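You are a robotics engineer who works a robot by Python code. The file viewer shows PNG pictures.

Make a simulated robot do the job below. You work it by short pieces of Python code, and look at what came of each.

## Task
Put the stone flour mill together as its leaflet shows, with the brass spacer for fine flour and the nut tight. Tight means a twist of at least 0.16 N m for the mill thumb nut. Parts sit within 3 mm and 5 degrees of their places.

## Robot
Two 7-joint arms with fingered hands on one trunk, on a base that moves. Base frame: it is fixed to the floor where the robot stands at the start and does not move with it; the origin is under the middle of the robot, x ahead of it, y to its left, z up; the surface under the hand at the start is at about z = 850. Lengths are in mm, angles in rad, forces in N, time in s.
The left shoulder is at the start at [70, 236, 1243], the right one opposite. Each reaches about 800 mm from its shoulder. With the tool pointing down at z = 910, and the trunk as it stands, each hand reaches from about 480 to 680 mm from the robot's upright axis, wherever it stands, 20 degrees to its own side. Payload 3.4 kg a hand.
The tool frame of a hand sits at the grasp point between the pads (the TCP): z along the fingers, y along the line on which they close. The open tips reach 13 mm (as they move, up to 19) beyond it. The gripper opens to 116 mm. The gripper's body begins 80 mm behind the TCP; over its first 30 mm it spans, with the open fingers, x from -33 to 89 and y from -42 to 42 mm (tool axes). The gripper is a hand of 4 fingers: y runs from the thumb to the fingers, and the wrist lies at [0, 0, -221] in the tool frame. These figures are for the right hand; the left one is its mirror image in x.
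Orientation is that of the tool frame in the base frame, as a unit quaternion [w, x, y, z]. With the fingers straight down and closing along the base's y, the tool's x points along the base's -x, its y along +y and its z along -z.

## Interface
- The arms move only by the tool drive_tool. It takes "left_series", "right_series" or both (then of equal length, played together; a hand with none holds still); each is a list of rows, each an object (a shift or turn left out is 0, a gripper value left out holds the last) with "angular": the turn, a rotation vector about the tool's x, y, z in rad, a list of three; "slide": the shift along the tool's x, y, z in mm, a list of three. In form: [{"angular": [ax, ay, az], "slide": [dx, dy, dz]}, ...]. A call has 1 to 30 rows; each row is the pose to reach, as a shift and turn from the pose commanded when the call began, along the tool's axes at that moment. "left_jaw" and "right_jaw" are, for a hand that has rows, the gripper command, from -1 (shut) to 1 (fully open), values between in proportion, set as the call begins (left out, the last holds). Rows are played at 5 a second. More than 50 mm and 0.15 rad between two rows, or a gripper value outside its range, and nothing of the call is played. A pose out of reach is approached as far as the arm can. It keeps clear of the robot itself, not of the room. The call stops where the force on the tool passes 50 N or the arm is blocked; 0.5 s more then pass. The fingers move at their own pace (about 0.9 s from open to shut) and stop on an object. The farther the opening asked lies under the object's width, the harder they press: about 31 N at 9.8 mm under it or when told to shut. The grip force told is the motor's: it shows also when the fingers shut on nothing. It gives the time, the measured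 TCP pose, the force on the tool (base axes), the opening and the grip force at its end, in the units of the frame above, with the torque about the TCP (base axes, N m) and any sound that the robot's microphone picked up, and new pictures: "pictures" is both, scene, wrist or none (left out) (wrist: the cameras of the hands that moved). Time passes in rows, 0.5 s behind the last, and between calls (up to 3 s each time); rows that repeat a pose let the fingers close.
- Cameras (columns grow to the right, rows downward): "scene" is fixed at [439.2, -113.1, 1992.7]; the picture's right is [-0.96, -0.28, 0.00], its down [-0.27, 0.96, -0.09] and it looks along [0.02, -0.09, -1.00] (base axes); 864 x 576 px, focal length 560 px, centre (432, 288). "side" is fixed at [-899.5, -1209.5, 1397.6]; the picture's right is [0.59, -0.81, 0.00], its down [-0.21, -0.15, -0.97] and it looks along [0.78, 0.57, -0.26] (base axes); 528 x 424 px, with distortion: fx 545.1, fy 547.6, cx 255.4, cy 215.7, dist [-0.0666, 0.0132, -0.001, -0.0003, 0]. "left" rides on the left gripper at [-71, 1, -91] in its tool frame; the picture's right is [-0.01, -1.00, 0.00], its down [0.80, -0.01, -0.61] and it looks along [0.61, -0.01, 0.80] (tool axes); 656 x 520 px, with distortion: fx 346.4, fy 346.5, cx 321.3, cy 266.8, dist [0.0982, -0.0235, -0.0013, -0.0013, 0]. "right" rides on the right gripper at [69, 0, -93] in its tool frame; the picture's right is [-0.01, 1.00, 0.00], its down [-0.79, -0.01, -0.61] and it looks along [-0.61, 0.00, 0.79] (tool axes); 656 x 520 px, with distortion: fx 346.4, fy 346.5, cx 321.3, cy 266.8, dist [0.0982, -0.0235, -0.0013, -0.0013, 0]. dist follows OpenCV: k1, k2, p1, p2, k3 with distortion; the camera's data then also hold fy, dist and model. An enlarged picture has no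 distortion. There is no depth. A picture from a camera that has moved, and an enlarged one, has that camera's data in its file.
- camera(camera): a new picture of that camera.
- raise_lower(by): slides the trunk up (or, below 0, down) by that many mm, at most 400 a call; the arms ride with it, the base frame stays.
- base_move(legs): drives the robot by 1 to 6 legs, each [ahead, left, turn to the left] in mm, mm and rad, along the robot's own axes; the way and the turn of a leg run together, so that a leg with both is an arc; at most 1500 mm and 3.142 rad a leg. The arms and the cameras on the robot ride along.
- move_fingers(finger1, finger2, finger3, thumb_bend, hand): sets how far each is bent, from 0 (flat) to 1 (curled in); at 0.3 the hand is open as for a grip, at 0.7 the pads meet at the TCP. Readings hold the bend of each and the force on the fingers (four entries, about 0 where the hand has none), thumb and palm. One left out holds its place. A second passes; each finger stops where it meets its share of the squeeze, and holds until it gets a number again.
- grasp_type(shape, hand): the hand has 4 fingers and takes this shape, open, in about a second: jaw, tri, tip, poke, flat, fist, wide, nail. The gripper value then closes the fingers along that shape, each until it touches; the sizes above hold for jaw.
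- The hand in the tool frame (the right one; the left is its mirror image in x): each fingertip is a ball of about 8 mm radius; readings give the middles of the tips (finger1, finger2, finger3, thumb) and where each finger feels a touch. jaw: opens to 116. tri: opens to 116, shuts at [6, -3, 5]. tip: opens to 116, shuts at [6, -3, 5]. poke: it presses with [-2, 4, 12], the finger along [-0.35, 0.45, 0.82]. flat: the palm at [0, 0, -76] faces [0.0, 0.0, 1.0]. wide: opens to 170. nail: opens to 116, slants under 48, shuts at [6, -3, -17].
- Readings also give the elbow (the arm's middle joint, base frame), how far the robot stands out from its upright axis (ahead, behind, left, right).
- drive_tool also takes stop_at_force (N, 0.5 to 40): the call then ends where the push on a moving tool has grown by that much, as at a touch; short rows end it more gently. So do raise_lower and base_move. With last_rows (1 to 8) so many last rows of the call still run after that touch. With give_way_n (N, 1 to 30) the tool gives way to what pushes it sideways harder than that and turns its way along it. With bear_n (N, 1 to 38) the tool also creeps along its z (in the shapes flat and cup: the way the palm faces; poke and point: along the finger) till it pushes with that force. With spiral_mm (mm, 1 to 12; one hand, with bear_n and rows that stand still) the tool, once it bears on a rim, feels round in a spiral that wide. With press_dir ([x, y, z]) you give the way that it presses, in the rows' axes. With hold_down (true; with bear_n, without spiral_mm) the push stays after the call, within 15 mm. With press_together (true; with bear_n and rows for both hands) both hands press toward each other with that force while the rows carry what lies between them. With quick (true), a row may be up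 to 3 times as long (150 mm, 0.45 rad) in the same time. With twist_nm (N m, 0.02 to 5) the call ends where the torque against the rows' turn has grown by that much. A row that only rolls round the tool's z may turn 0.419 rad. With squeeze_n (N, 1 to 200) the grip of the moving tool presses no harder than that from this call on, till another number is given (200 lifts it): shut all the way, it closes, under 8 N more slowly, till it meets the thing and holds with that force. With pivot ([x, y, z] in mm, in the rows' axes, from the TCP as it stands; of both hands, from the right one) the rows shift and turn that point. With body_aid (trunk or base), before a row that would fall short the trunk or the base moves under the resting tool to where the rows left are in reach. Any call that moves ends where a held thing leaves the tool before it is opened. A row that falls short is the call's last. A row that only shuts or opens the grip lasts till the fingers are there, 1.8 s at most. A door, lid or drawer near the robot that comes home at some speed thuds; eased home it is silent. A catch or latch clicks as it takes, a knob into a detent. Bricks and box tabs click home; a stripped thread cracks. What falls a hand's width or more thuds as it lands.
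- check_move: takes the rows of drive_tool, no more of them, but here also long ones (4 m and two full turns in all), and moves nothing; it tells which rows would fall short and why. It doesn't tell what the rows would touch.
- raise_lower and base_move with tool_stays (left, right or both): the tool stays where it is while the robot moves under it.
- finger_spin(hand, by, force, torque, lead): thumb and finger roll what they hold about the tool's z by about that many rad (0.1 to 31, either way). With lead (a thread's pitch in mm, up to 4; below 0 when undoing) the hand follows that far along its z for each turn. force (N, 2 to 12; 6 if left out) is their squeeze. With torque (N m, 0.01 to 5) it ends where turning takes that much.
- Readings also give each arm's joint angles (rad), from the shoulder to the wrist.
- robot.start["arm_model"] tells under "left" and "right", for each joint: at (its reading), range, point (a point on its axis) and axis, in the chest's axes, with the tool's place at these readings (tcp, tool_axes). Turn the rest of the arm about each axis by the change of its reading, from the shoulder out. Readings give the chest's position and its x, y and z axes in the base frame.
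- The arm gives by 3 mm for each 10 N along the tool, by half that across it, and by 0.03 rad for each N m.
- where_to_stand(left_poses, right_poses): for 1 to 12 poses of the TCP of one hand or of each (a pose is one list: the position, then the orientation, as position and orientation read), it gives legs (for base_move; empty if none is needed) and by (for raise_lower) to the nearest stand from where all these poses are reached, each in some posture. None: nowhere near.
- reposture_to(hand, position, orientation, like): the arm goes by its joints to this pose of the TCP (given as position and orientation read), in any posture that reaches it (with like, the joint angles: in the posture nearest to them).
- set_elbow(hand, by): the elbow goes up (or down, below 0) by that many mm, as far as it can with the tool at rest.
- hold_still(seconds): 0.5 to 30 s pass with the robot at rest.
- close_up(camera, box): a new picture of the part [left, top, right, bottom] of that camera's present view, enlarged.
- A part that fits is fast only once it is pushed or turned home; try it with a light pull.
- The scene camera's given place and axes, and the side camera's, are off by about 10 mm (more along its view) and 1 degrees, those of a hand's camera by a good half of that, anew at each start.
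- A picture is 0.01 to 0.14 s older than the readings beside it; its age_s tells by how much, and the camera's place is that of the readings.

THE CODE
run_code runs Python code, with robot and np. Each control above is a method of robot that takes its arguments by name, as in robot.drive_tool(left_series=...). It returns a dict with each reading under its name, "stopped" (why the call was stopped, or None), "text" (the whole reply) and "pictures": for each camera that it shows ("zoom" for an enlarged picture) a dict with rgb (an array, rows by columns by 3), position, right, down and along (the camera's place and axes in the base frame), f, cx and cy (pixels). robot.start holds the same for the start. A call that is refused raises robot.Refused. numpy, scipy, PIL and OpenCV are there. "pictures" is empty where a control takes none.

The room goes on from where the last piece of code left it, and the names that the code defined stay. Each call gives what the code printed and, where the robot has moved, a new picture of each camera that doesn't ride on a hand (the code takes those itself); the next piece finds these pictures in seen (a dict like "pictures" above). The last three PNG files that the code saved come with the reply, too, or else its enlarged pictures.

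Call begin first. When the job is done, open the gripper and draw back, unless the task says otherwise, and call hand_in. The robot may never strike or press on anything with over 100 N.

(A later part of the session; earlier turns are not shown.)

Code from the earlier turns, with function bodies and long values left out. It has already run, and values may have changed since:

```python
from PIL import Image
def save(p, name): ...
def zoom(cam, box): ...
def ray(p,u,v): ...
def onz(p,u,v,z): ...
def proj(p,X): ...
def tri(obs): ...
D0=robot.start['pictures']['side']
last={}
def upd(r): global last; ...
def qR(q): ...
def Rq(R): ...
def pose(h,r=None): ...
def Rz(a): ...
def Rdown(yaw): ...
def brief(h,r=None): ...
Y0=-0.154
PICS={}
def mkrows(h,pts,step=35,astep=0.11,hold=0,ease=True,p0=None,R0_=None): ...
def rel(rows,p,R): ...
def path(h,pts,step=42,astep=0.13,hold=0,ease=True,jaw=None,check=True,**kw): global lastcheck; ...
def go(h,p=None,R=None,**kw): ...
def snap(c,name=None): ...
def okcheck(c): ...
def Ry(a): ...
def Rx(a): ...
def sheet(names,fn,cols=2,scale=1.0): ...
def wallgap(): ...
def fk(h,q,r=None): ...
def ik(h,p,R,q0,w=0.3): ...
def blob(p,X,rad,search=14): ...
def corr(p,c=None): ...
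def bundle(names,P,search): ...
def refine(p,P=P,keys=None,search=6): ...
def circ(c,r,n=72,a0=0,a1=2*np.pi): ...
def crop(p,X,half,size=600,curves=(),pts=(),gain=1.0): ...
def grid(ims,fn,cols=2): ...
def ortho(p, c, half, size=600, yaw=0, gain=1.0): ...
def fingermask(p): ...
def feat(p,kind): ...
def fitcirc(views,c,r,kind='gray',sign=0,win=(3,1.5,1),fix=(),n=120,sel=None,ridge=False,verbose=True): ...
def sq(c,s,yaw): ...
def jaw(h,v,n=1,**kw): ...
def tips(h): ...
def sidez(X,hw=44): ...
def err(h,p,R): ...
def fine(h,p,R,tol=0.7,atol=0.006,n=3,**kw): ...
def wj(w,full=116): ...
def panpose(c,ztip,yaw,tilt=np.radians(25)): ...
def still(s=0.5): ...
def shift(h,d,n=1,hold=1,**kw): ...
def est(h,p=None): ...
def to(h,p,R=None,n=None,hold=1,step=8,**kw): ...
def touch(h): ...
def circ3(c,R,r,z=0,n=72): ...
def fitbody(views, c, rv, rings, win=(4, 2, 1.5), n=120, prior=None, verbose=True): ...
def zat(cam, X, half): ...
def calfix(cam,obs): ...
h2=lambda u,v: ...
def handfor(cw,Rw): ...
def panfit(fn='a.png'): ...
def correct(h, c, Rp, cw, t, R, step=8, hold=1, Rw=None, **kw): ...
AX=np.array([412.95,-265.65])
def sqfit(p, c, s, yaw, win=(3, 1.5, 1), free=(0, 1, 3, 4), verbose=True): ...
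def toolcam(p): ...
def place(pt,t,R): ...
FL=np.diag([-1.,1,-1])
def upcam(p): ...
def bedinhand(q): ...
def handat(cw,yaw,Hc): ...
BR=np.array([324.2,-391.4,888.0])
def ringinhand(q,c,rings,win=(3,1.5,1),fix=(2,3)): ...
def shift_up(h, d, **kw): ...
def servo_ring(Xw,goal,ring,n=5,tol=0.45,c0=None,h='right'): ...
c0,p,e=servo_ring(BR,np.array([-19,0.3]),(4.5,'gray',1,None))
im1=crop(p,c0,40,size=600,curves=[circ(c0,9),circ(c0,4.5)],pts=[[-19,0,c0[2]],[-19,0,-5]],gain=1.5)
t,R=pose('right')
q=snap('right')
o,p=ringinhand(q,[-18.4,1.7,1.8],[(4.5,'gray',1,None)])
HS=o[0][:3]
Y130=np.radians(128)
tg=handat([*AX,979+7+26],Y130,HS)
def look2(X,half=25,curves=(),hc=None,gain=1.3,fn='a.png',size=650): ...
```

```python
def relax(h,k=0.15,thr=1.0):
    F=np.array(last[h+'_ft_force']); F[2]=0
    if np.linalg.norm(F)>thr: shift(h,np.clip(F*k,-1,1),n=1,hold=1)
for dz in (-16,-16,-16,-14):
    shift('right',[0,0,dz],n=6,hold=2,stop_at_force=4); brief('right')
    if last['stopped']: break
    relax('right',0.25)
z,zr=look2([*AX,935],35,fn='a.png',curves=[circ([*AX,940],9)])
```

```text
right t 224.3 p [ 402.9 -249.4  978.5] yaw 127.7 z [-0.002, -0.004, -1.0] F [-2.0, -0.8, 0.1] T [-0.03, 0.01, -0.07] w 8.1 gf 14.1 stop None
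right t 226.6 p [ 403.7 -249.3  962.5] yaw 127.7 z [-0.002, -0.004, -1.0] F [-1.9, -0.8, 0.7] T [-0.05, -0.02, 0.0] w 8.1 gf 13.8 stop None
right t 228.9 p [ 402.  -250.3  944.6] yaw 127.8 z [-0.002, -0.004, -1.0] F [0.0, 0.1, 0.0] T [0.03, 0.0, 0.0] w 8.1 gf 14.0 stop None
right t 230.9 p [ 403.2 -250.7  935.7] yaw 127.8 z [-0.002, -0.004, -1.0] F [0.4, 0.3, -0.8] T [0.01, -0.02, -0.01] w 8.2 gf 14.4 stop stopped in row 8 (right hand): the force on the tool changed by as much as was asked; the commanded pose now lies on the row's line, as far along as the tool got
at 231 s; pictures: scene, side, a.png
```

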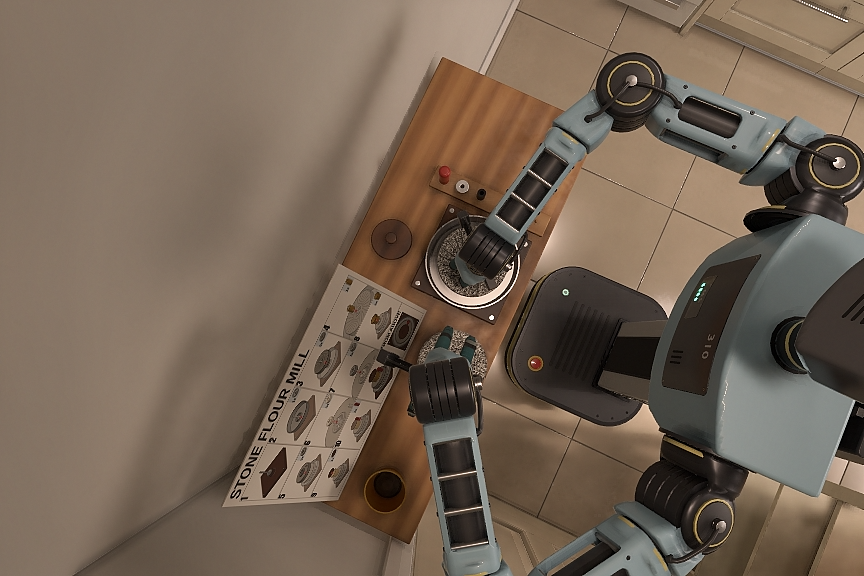

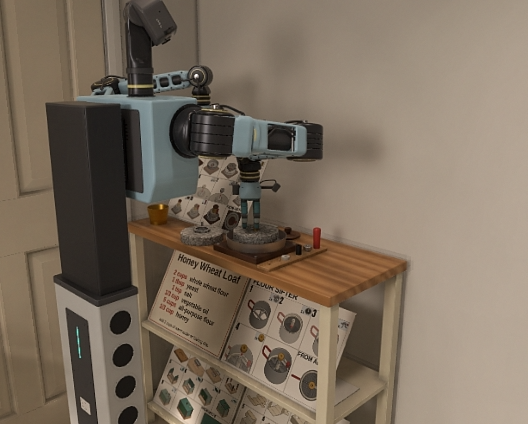

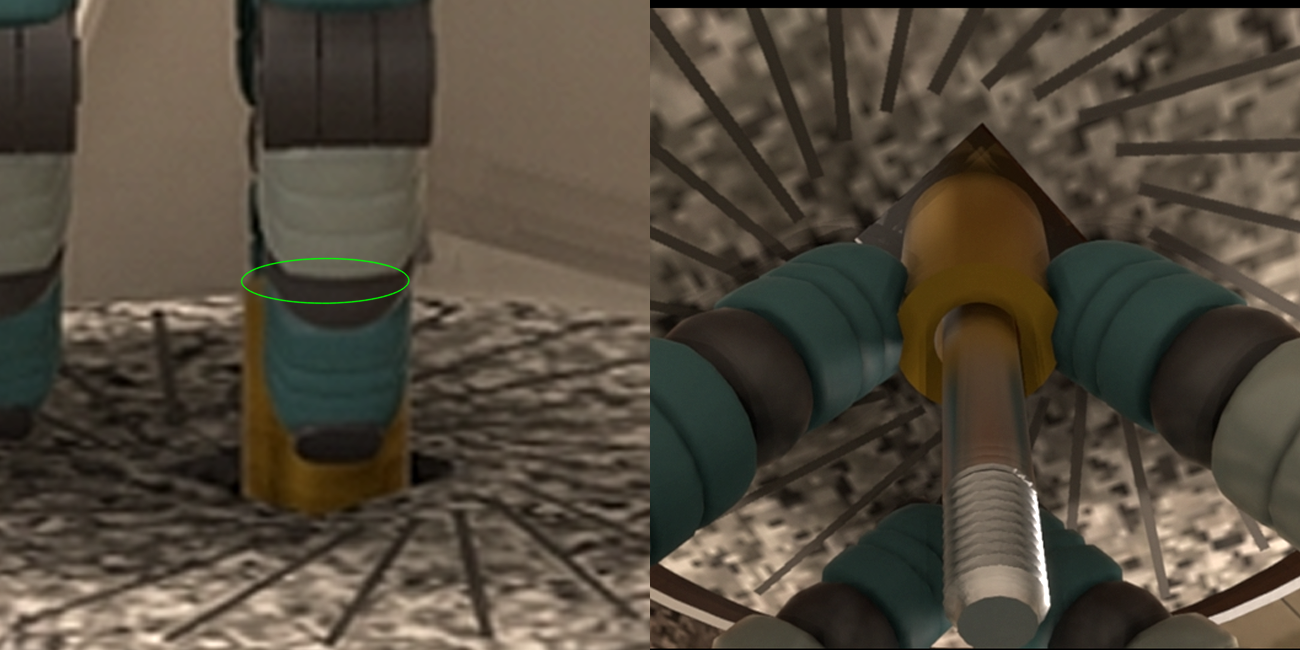

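```python
jaw('right',wj(34),3); brief('right')
shift('right',[0,0,30],n=4,hold=0,stop_at_force=4); t,R=pose('right'); go('right',t+[0,0,60],R,step=30)
go('right',[340,-520,1080],Rdown(np.radians(150)),hold=0); brief('right')
z=corr(zat('side',[*AX,935],35)); im0=crop(z,[*AX,935],45,size=600,curves=[circ([*AX,939],9)])
RC=np.array([399.3,-57.3])
go('left',[400,-60,1000],Rdown(Y0)@Ry(-0.25),hold=1); print('wall gap',wallgap()); PICS['U1']=snap('left')
go('left',[405,-70,975],Rdown(Y0-0.7)@Ry(-0.05),hold=1); print('wall gap',wallgap()); PICS['U2']=snap('left')
z=corr(zat('side',[*RC,890],35))
grid([im0,crop(z,[*RC,890],45,size=600,curves=[circ([*RC,891],28),circ([*RC,881],28)],gain=1.3),crop(corr(PICS['U1']),[*RC,890],75,size=600),crop(corr(PICS['U2']),[*RC,890],75,size=600)],'a.png')
```

```text
right t 232.5 p [ 403.4 -250.2  935.2] yaw 127.8 z [-0.002, -0.004, -1.0] F [0.8, -0.6, -0.1] T [0.03, 0.0, -0.04] w 36.5 gf 0.0 stop None
right t 238.8 p [ 336.9 -522.7 1082.3] yaw 149.9 z [0.003, -0.003, -1.0] F [0.8, -0.8, -0.6] T [0.0, 0.02, -0.03] w 36.4 gf 0.0 stop None
wall gap 91.79109999999997
wall gap 112.959
at 244 s; pictures: scene, side, a.png
```

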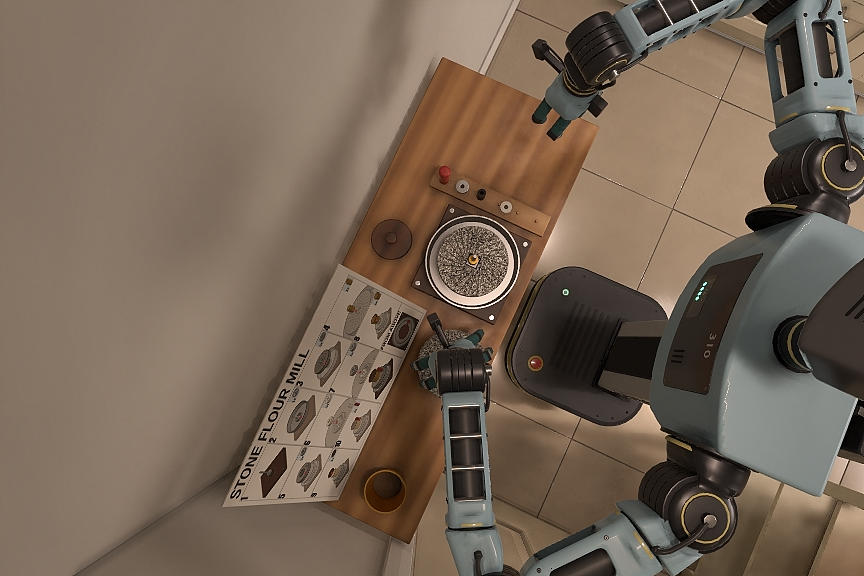

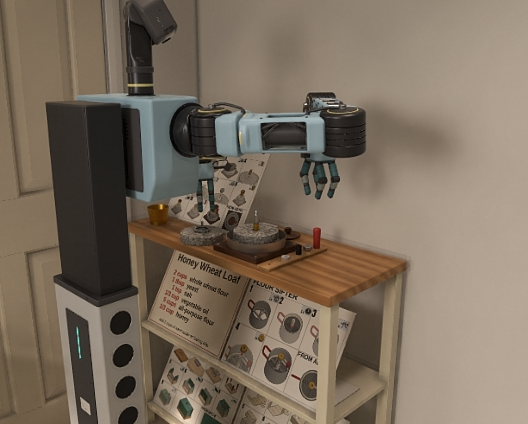

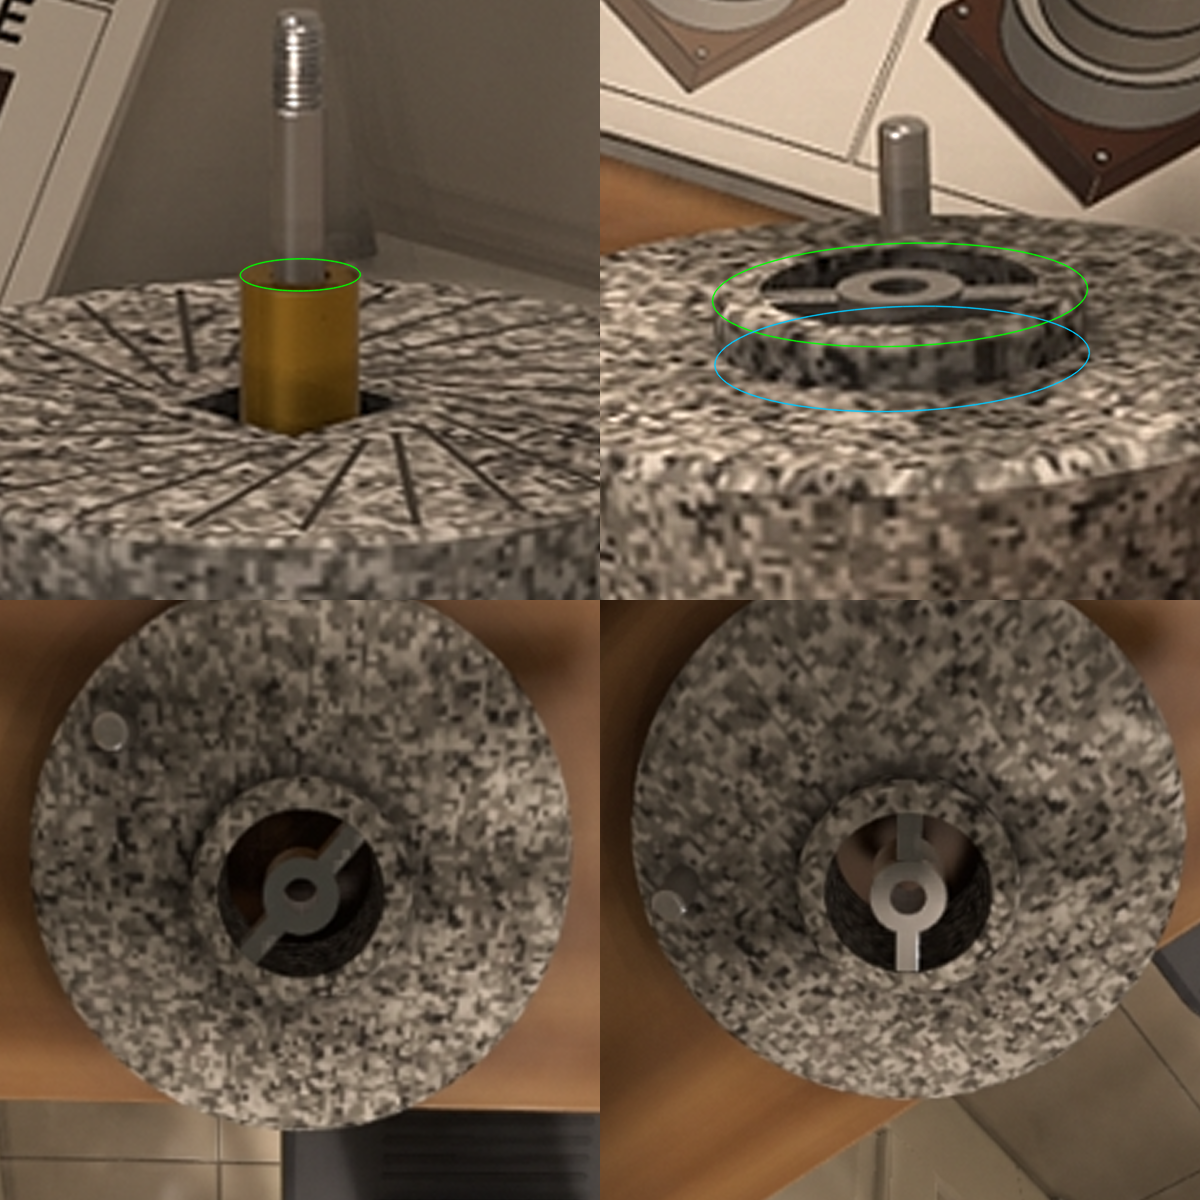

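```python
pin,_=tri([(corr(PICS['L0']),277,47),(corr(D0|{'hand':'side'}),202.2,226.3)]); 
u1,u2=corr(PICS['U1']),corr(PICS['U2'])
def uncrop(p,X,half,size,u,v):
    uv=proj(p,X)[0]; d=np.dot(np.array(X)-p['position'],p['along']); s=size/(2*half*p['f']/d)
    return (p,uv[0]+(u-size/2)/s,uv[1]+(v-size/2)/s)
pin,e=tri([(corr(PICS['L0']),277,47),uncrop(u1,[*RC,890],75,600,110,131),uncrop(u2,[*RC,890],75,600,68,305),uncrop(z,[*RC,890],45,600,304,122)])
hub,e2=tri([(corr(PICS['L0']),319.5,101),uncrop(u1,[*RC,890],75,600,301,291),uncrop(u2,[*RC,890],75,600,308,298),uncrop(z,[*RC,890],45,600,302,286)])
print(pin,e,hub,e2,np.linalg.norm((pin-hub)[:2]),np.degrees(np.arctan2(*(pin-hub)[1::-1])))
YR=np.radians(-30); RR=Rdown(YR)
go('left',[*RC,960],RR); upd(robot.grasp_type(shape='wide',hand='left')); jaw('left',0.9,2)
go('left',[*RC,900],RR,step=20); to('left',[*RC,900],RR); brief('left'); print('wall gap',wallgap(),last['left_fingertips'],last['left_joint angles'])
q=snap('left'); t,R=est('left',q); c0=FL@R.T@(hub-t); print(t,c0)
o,p=ringinhand(q,c0,[(4.6,'gray',1,None),(69.8,'chroma',-1,None)],fix=(2,)) 
Image.fromarray(crop(p,c0,85,size=700,curves=[circ(o[0],o[0][3]),circ(o[1],o[1][3])],pts=[[0,0,c0[2]]])).save('a.png')
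save(zat('side',[*RC,900],100),'b.png')
```

```text
[442.68 -22.22 901.77] [0.8, 1.0, 1.9, 1.0] [399.84 -58.08 891.79] [0.8, 1.9, 1.9, 0.7] 55.873724322301484 39.9317469061297
left t 248.8 p [400.2 -56.5 899.7] yaw -30.0 z [-0.002, -0.001, -1.0] F [-0.3, 0.2, -0.2] T [-0.01, 0.04, 0.01] w 160.5 gf 0.2 stop None
wall gap 122.0 [[-18.4, 89.0, -10.1], [18.4, 88.5, -9.9], [18.7, -88.7, -9.1], [-19.3, -88.8, -9.1]] [1.459, 0.962, -1.904, 1.991, -1.813, 1.211, -0.857]
[400.   -56.36 899.81] [ 0.73 -1.55 -8.03]
  circle [ 1.02 -2.51 -8.03  4.37] n 116 med 0.05
  circle [-0.96 -1.04 -8.03 68.9 ] n 83 med 0.47
at 249 s; pictures: scene, side, a.png, b.png
```

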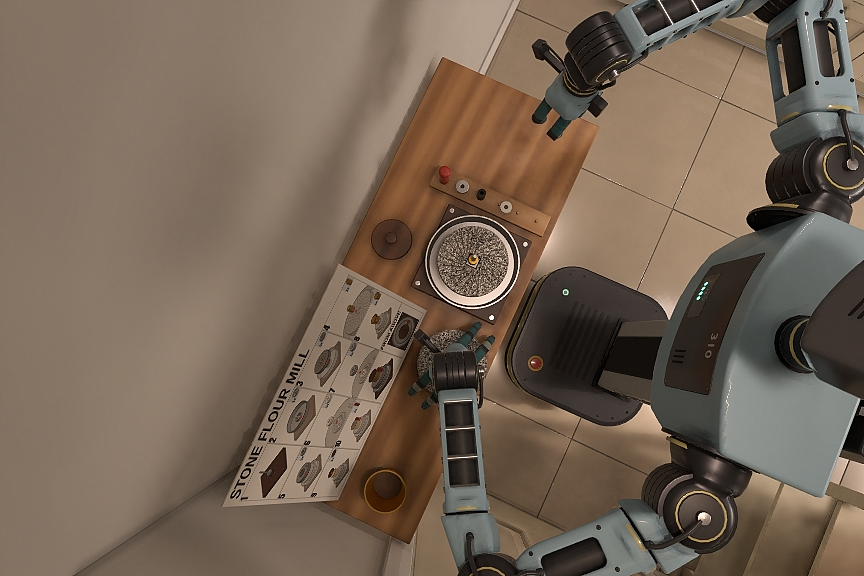

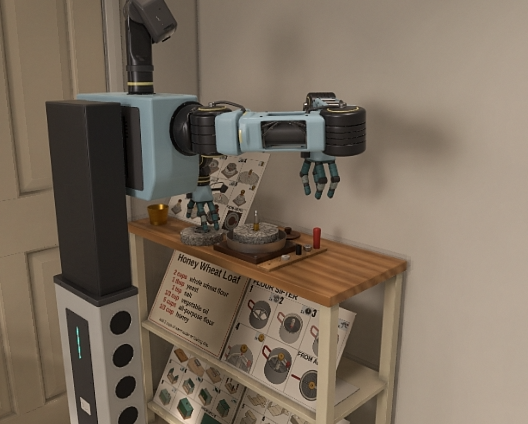

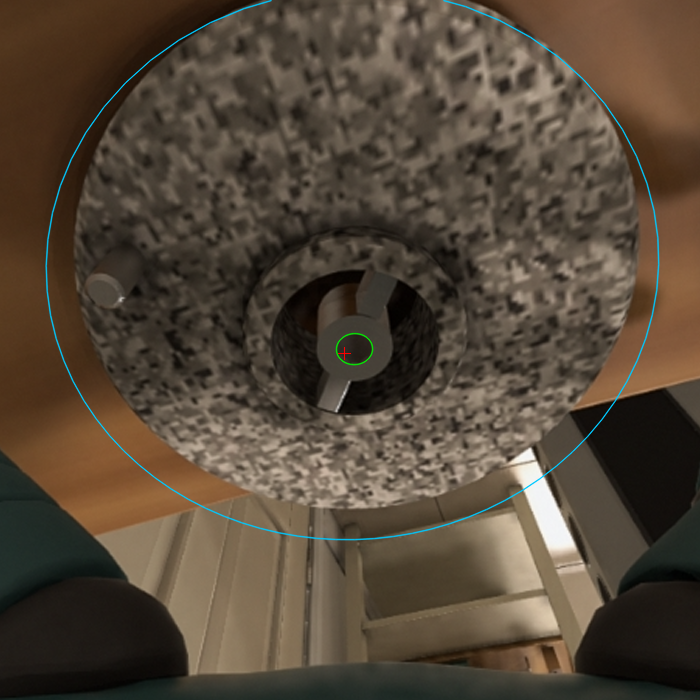

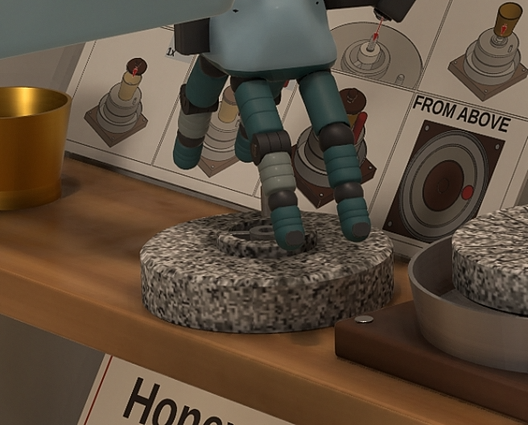

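```python
YR=np.radians(-8); RR=Rdown(YR); RC=np.array([399.6,-57.9])
to('left',[*RC,900],RR); to('left',[*RC,880],RR,stop_at_force=4); to('left',[*RC,863],RR,step=4,stop_at_force=4); brief('left'); print('wall gap',wallgap())
def hubinhand(c0,h='left',fix=(2,3)):
    q=snap(h); p=upcam(q)
    o=fitcirc([p],c0,4.4,'gray',1,win=(3,1.5,1),fix=fix,verbose=False); return o,p,q
q=snap('left'); t,R=est('left',q); c0=FL@R.T@(hub-t); o,p,q=hubinhand(c0); print(t,c0,o)
jaw('left',0.2,5,squeeze_n=200); brief('left'); touch('left')
shift('left',[0,0,10],n=5,hold=3); brief('left'); touch('left')
save(zat('side',[*RC,890],90),'b.png'); PICS['U3']=snap('left'); save(PICS['U3'],'a.png')
```

```text
left t 253.6 p [398.6 -57.7 862. ] yaw -7.8 z [-0.002, -0.004, -1.0] F [-0.1, 0.1, -0.6] T [-0.02, -0.02, -0.03] w 160.5 gf 0.1 stop None
wall gap 129.7199
[398.79 -57.57 862.15] [ 1.03 -0.49 29.64] [ 2.79 -1.24 29.64  4.4 ]
left t 255.1 p [398.9 -59.2 863.2] yaw -7.8 z [-0.0, -0.002, -1.0] F [-0.9, -1.4, 3.9] T [0.13, -0.05, 0.0] w 137.6 gf 4.7 stop None
   ff [3.9, 3.8, 3.9, 0.1, 4.9, 0.1] tips [[-18.2, 79.5, -4.7], [19.1, 80.3, -3.5], [18.8, -76.0, -1.6], [-19.1, -75.7, -0.5]]
    left_touch [[-17.8, 69.7, -13.0], [16.7, 68.9, -12.8], [17.0, -65.9, -12.9], [-17.4, -65.3, -12.8]]
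left t 257.3 p [398.  -58.1 872.6] yaw -7.7 z [-0.002, -0.004, -1.0] F [0.8, -0.3, -3.0] T [0.01, 0.05, 0.03] w 138.3 gf 17.3 stop None
   ff [11.3, 11.4, 11.9, 0.1, 11.7, 0.1] tips [[-19.2, 75.5, -0.9], [19.3, 74.9, -0.9], [19.7, -73.0, 0.3], [-19.2, -72.3, 1.0]]
    left_touch [[-18.3, 68.0, -5.0], [16.3, 67.8, -5.3], [18.3, -67.7, -4.6], [-17.3, -65.7, -4.3]]
at 257 s; pictures: scene, side, b.png, a.png
```

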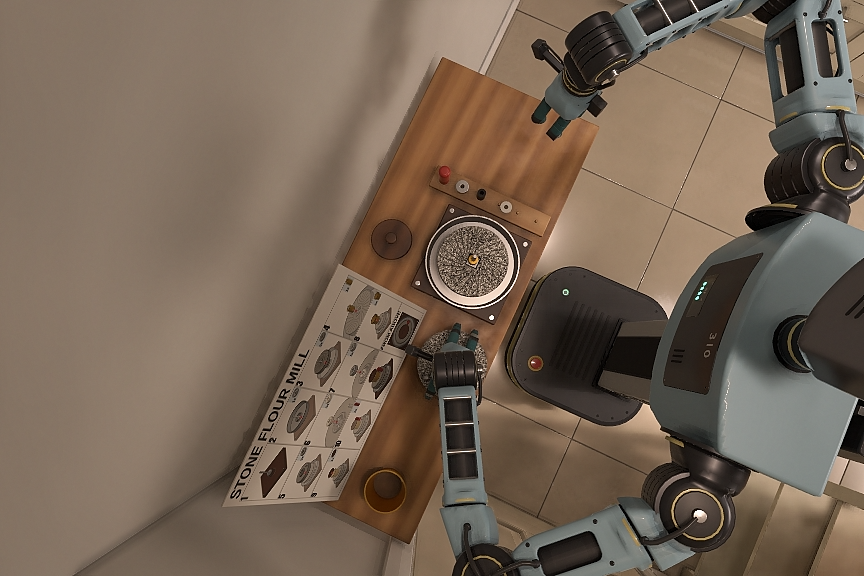

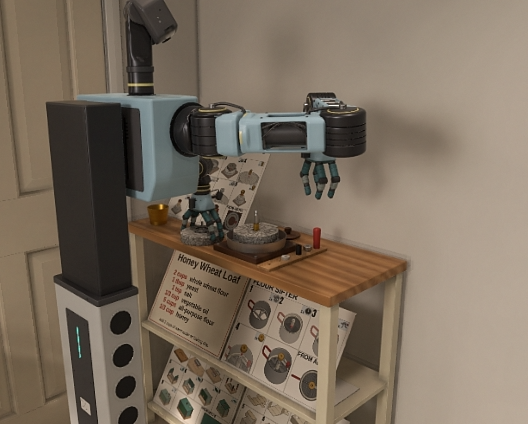

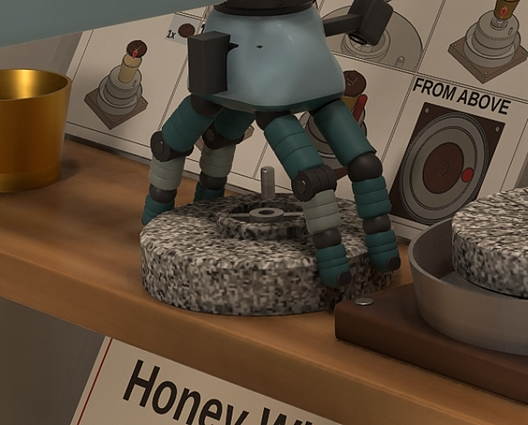

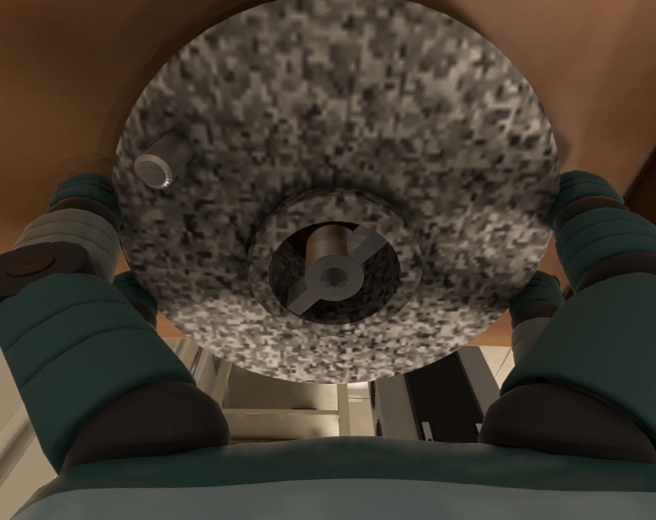

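```python
jaw('left',0.9,3); brief('left')
shift('left',[0,0,55],n=6,stop_at_force=5); brief('left')
upd(robot.grasp_type(shape='jaw',hand='left')); jaw('left',wj(62),2)
YR=np.radians(8); RR=Rdown(YR)
go('left',[*RC,915],RR,step=15); to('left',[*RC,912],RR); print('wall gap',wallgap(),last['left_fingertips'])
q=snap('left'); t,R=est('left',q); c0=FL@R.T@(hub-t); o,p,q=hubinhand(c0); print(t,c0,o)
Image.fromarray(crop(p,c0,70,size=700,curves=[circ(o,4.4),circ(o-[0,0,1,0],28),circ(o-[0,0,9,0],28)],pts=[[0,0,c0[2]],[19,39,-5],[19,-39,-5],[-19,39,-5],[-19,-39,-5]],gain=1.3)).save('a.png')
z=corr(zat('side',[*RC,890],80)); Image.fromarray(crop(z,[*RC,890],80,size=800,curves=[circ([*RC,883],69.8),circ([*RC,852],69.8)],gain=1.3)).save('b.png')
```

```text
left t 258.7 p [397.6 -56.6 872.6] yaw -7.8 z [-0.002, -0.004, -1.0] F [-0.5, 0.4, -0.8] T [-0.02, 0.03, 0.05] w 160.0 gf 0.0 stop None
left t 261.3 p [399.9 -58.7 928.5] yaw -8.0 z [-0.006, -0.004, -1.0] F [-0.3, 0.1, -0.4] T [0.02, 0.02, 0.0] w 159.8 gf 0.0 stop None
wall gap 119.16000000000003 [[-18.9, 39.5, 5.0], [19.5, 40.5, 5.4], [19.1, -39.5, 4.8], [-19.1, -39.2, 5.1]]
[398.76 -57.21 912.75] [  0.92  -0.97 -20.97] [  1.66  -0.38 -20.97   4.4 ]
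at 266 s; pictures: scene, side, a.png, b.png
```

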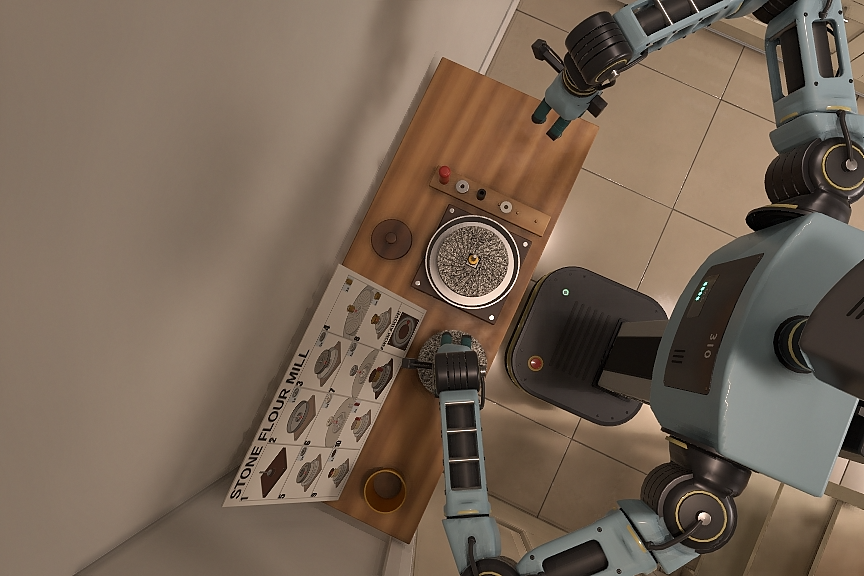

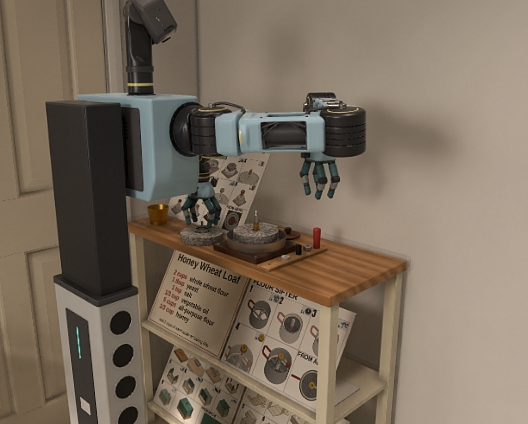

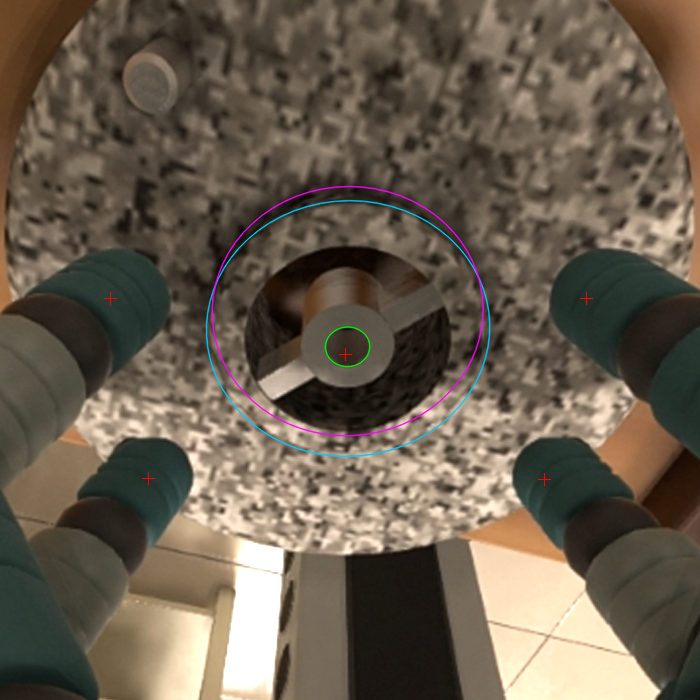

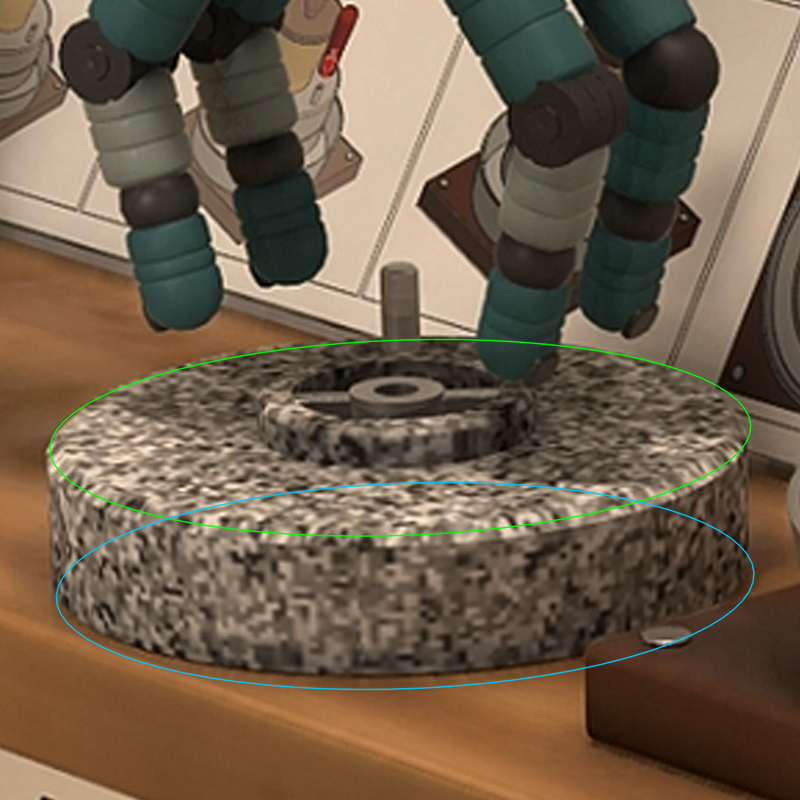

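```python
shift_up('left',[1.2,-0.4,0],n=1,hold=0); jaw('left',wj(52),2)
shift('left',[0,0,-22],n=11,hold=0,stop_at_force=5); brief('left'); touch('left')
r=upd(robot.drive_tool(left_series=[{'slide':[0,0,0]}]*5,bear_n=10)); brief('left'); touch('left')
r=upd(robot.drive_tool(left_series=[{'slide':[0,0,0]}]*6,left_jaw=-1,bear_n=10)); brief('left'); touch('left')
q=snap('left'); t,R=est('left',q); c0=FL@R.T@(hub-t); o,p,q=hubinhand(c0); print(t,c0,o)
z=corr(zat('side',[*RC,890],40)); im1=crop(z,[*RC,893],50,size=650,gain=1.4)
shift('left',[0,0,13],n=7,hold=3); brief('left'); touch('left')
o,p,q=hubinhand(o[:3]); print(o)
z=corr(zat('side',[*RC,890],80)); grid([im1,crop(z,[*RC,890],80,size=650,gain=1.4)],'a.png')
```

```text
left t 270.0 p [398.6 -58.  892.9] yaw 7.8 z [0.002, -0.002, -1.0] F [0.5, 0.0, 1.7] T [0.01, 0.03, 0.03] w 52.9 gf 0.2 stop stopped in row 11 (left hand): the force on the tool changed by as much as was asked; the commanded pose now lies on the row's line, as far along as the tool got
   ff [0.4, 0.7, 0.6, 0.1, 0.2, 0.0] tips [[-19.2, 34.0, 3.6], [18.7, 34.6, 3.7], [19.2, -34.1, 5.1], [-19.1, -34.8, 5.0]]
    left_touch [None, [18.9, 37.3, 13.2], [19.0, -37.7, 13.3], None]
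left t 271.1 p [398.8 -58.4 892.5] yaw 7.9 z [-0.002, -0.0, -1.0] F [-1.6, 1.5, 9.3] T [0.0, 0.2, 0.04] w 52.9 gf 0.1 stop None
   ff [0.1, 5.4, 4.5, 0.1, 0.2, 0.0] tips [[-19.5, 35.6, 4.0], [18.9, 35.1, 5.3], [19.2, -34.1, 5.1], [-19.1, -34.8, 5.0]]
    left_touch [None, [17.8, 37.4, 13.3], [17.2, -36.5, 13.1], None]
left t 272.9 p [400.  -60.7 894.6] yaw 7.8 z [0.007, -0.008, -1.0] F [0.4, -3.0, 9.3] T [-0.04, -0.08, -0.02] w 39.2 gf 22.1 stop None
   ff [1.3, 3.5, 0.0, 0.0, 6.4, 0.0] tips [[-19.1, 32.8, 4.7], [18.9, 35.1, 5.3], [19.2, -32.0, 4.3], [-19.3, -22.9, 5.0]]
    left_touch [[-14.5, 32.4, 10.4], [19.4, 37.8, 13.3], None, [-16.1, -22.8, 12.6]]
[400.3  -60.9  893.99] [-0.09  2.87 -2.18] [ 0.51  2.56 -2.18  4.4 ]
left t 275.2 p [401.2 -57.6 899.8] yaw 7.9 z [0.002, -0.002, -1.0] F [-0.3, 0.3, -11.5] T [-0.01, -0.05, -0.03] w 31.0 gf 30.8 stop None
   ff [22.9, 27.7, 25.0, 0.0, 26.0, 0.1] tips [[-19.0, 23.2, 3.2], [19.2, 26.1, 3.9], [19.4, -22.5, 3.2], [-19.8, -16.3, 2.2]]
    left_touch [[-14.2, 24.1, 12.3], [14.6, 28.1, 11.8], [15.0, -23.0, 10.7], [-16.1, -16.4, 11.1]]
[ 0.49  0.94 -2.18  4.4 ]
at 275 s; pictures: scene, side, a.png
```

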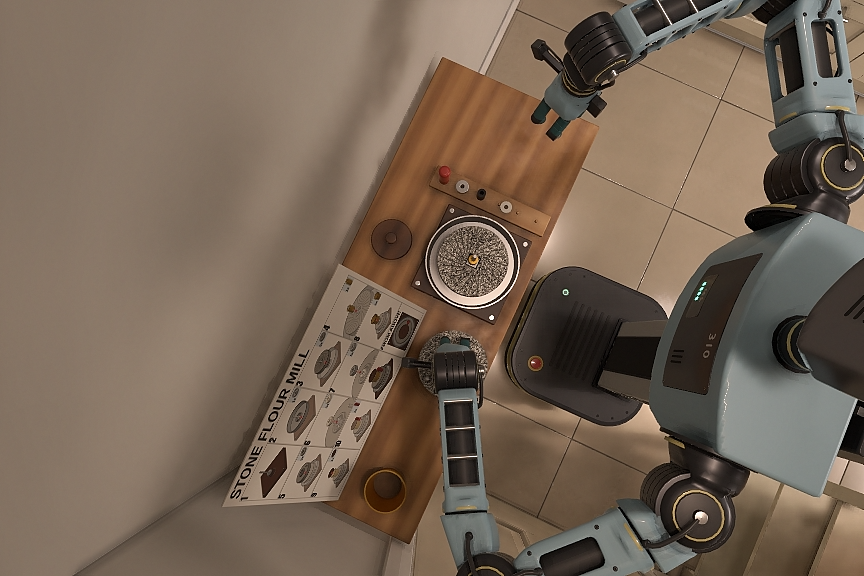

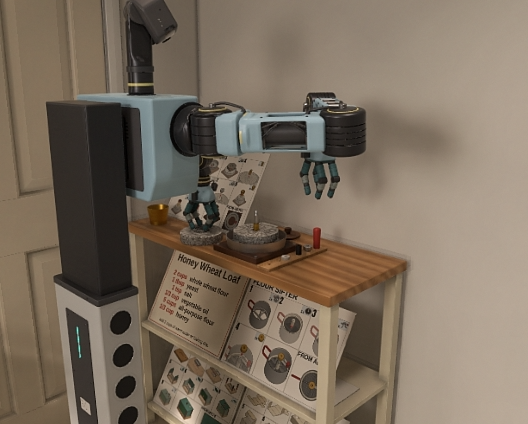

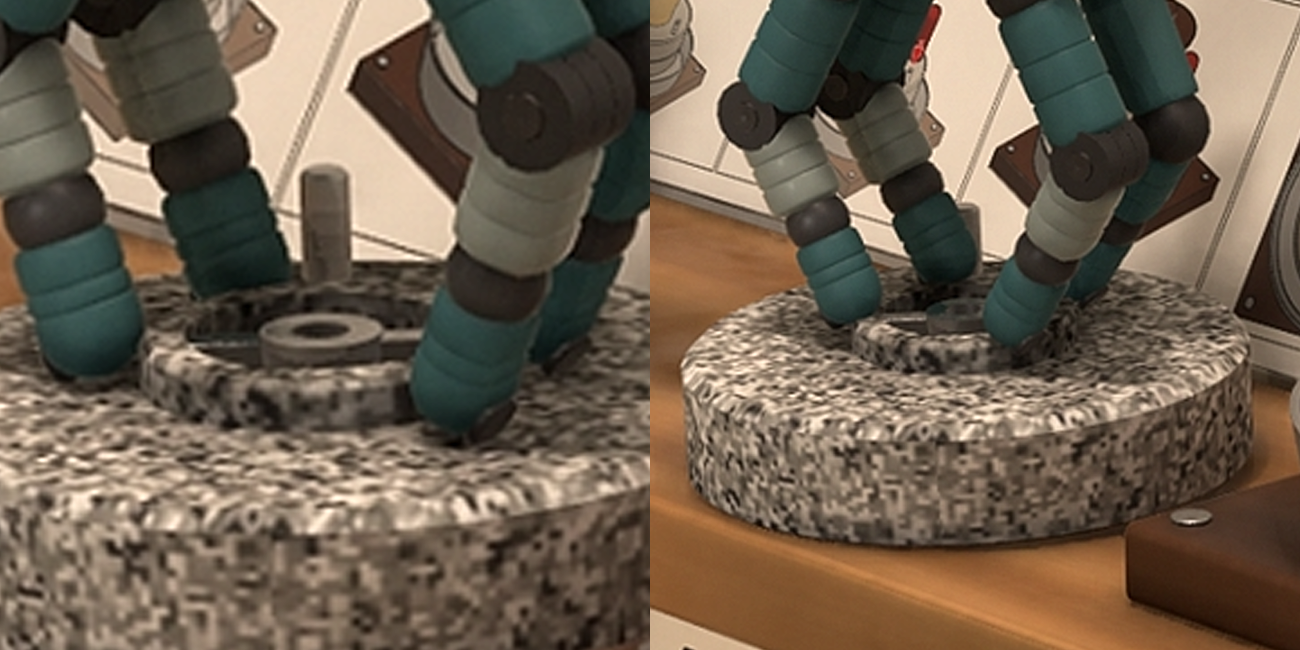

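```python
shift('left',[0,0,-5],n=4,hold=2); brief('left')
jaw('left',wj(52),3); brief('left'); touch('left')
t,R=est('left'); print(t)
to('left',[*RC,900],RR); 
q=snap('left'); t,R=est('left',q); c0=FL@R.T@(hub-t); o,p,q=hubinhand(c0); print(t,c0,o)
shift('left',[0,0,-10],n=10,hold=0,stop_at_force=2.5); brief('left'); touch('left')
still(1); brief('left'); touch('left')
q=snap('left'); t,R=est('left',q); c0=FL@R.T@(hub-t); o,p,q=hubinhand(c0); print(t,c0,o)
z=corr(zat('side',[*RC,890],40)); grid([crop(z,[*RC,893],50,size=650,gain=1.4),crop(p,o[:3],50,size=650,gain=1.4)],'a.png')
```

```text
left t 276.5 p [401.9 -57.4 897.1] yaw 7.8 z [-0.008, 0.001, -1.0] F [3.6, -0.3, -3.1] T [0.11, 0.34, -0.05] w 30.9 gf 30.9 stop None
left t 278.3 p [400.6 -58.2 897.2] yaw 7.8 z [-0.01, 0.001, -1.0] F [0.2, 0.6, 0.5] T [0.0, 0.03, 0.02] w 53.4 gf 0.0 stop None
   ff [0.0, 0.1, 0.1, 0.0, 0.0, 0.0] tips [[-18.7, 34.8, 4.7], [19.6, 35.1, 4.7], [19.3, -34.9, 4.2], [-18.8, -34.0, 4.9]]
[400.56 -57.59 897.74]
[398.92 -58.72 900.04] [ 0.93  0.54 -8.26] [ 0.99  0.79 -8.26  4.4 ]
left t 281.3 p [399.1 -59.1 894. ] yaw 8.4 z [0.012, 0.001, -1.0] F [-0.1, 0.3, 1.4] T [0.07, -0.01, -0.03] w 53.0 gf 0.1 stop stopped in row 10 (left hand): the force on the tool changed by as much as was asked; the commanded pose now lies on the row's line, as far along as the tool got
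   ff [0.9, 0.7, 0.1, 0.1, 0.1, 0.0] tips [[-18.7, 34.8, 4.7], [19.6, 35.1, 4.7], [19.3, -34.9, 4.2], [-18.8, -34.0, 4.9]]
    left_touch [[-15.0, 38.2, 13.5], [23.1, 38.3, 13.4], None, None]
left t 282.3 p [399.  -59.  894.4] yaw 8.4 z [0.012, 0.001, -1.0] F [0.4, 0.2, 3.7] T [0.13, 0.05, -0.03] w 52.6 gf 0.1 stop None
   ff [0.0, 3.0, 0.0, 0.0, 0.1, 0.0] tips [[-18.7, 34.8, 4.7], [19.6, 35.1, 4.7], [19.3, -34.9, 4.2], [-18.8, -34.0, 4.9]]
    left_touch [None, [20.9, 37.9, 13.2], None, None]
[399.47 -57.76 893.87] [ 0.29 -0.37 -2.09] [ 0.56  0.27 -2.09  4.4 ]
at 282 s; pictures: scene, side, a.png
```

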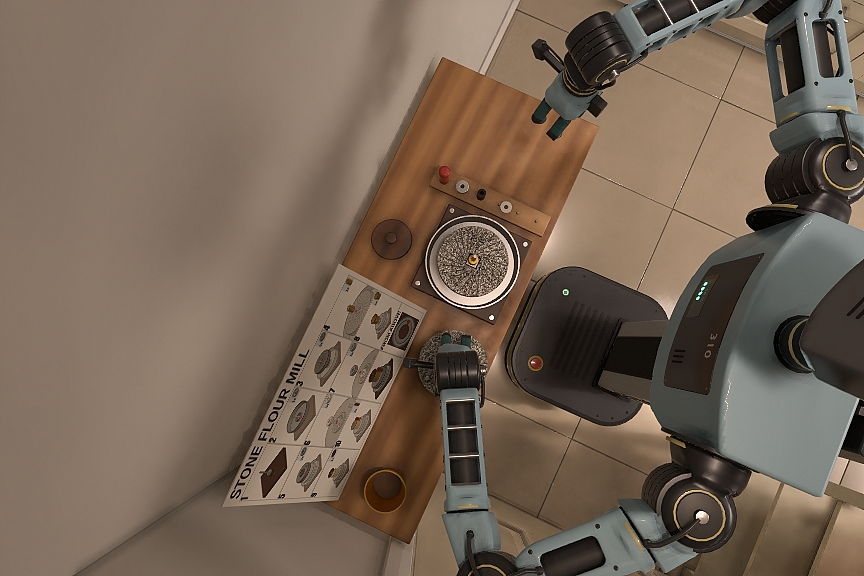

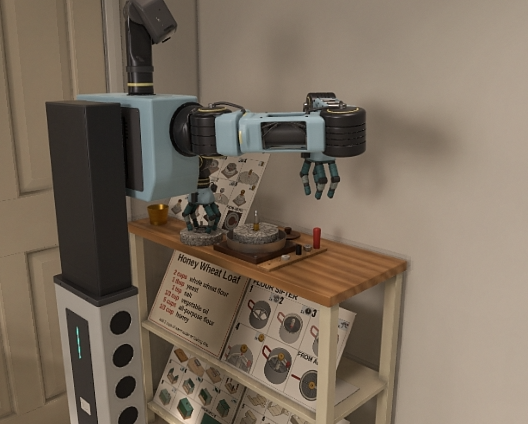

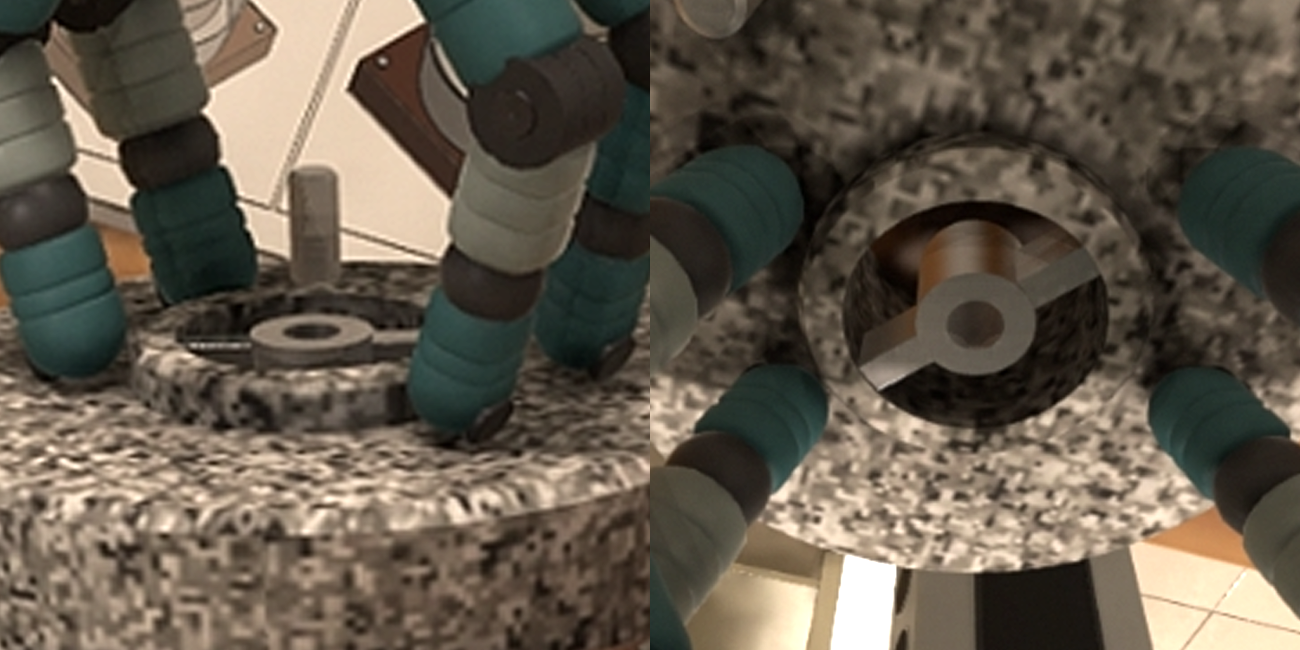

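```python
shift('left',[0,0,1.5],n=1,hold=2); brief('left'); touch('left')
jaw('left',-1,5); brief('left'); touch('left')
q=snap('left'); t,R=est('left',q); c0=FL@R.T@(hub-t); o,p,q=hubinhand(c0); print(t,c0,o)
z=corr(zat('side',[*RC,890],40)); im1=crop(z,[*RC,893],50,size=650,gain=1.4)
shift('left',[0,0,9],n=7,hold=3); brief('left'); touch('left')
o2,p,q=hubinhand(o[:3]); print(o2)
z=corr(zat('side',[*RC,890],80)); grid([im1,crop(z,[*RC,890],80,size=650,gain=1.4)],'a.png')
```

```text
left t 283.1 p [398.6 -58.5 895.6] yaw 8.4 z [0.012, 0.001, -1.0] F [-0.1, 0.1, 0.1] T [-0.01, -0.03, -0.01] w 52.3 gf 0.0 stop None
   ff [0.0, 0.1, 0.1, 0.0, 0.0, 0.0] tips [[-18.7, 34.8, 4.7], [19.5, 33.9, 4.4], [19.3, -34.9, 4.2], [-18.8, -34.0, 4.9]]
left t 284.8 p [399.1 -58.6 895.9] yaw 8.4 z [0.014, 0.001, -1.0] F [0.9, 0.9, 6.7] T [0.06, -0.01, -0.03] w 33.1 gf 4.8 stop None
   ff [3.9, 3.5, 3.4, 0.1, 2.2, 0.0] tips [[-19.2, 24.3, 3.8], [18.5, 27.5, 4.2], [18.5, -24.0, 4.1], [-19.5, -19.8, 2.9]]
    left_touch [[-16.0, 23.2, 10.0], [16.7, 25.3, 9.7], [17.2, -20.0, 8.9], [-14.9, -18.1, 9.9]]
[398.8  -58.31 896.53] [ 1.01  0.09 -4.75] [ 0.99  0.49 -4.75  4.4 ]
left t 287.4 p [398.8 -58.8 900.8] yaw 8.5 z [0.014, 0.001, -1.0] F [-0.5, -1.2, -11.0] T [-0.02, -0.04, 0.0] w 30.1 gf 24.6 stop None
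   ff [18.4, 17.7, 18.4, 0.1, 17.4, 0.1] tips [[-18.8, 23.7, 3.9], [18.0, 25.3, 3.1], [18.9, -22.5, 3.7], [-18.9, -19.5, 3.1]]
    left_touch [[-14.1, 25.1, 12.8], [13.7, 26.9, 13.1], [13.6, -23.8, 12.8], [-15.1, -20.1, 12.0]]
[ 1.85  0.3  -4.75  4.4 ]
at 287 s; pictures: scene, side, a.png
```

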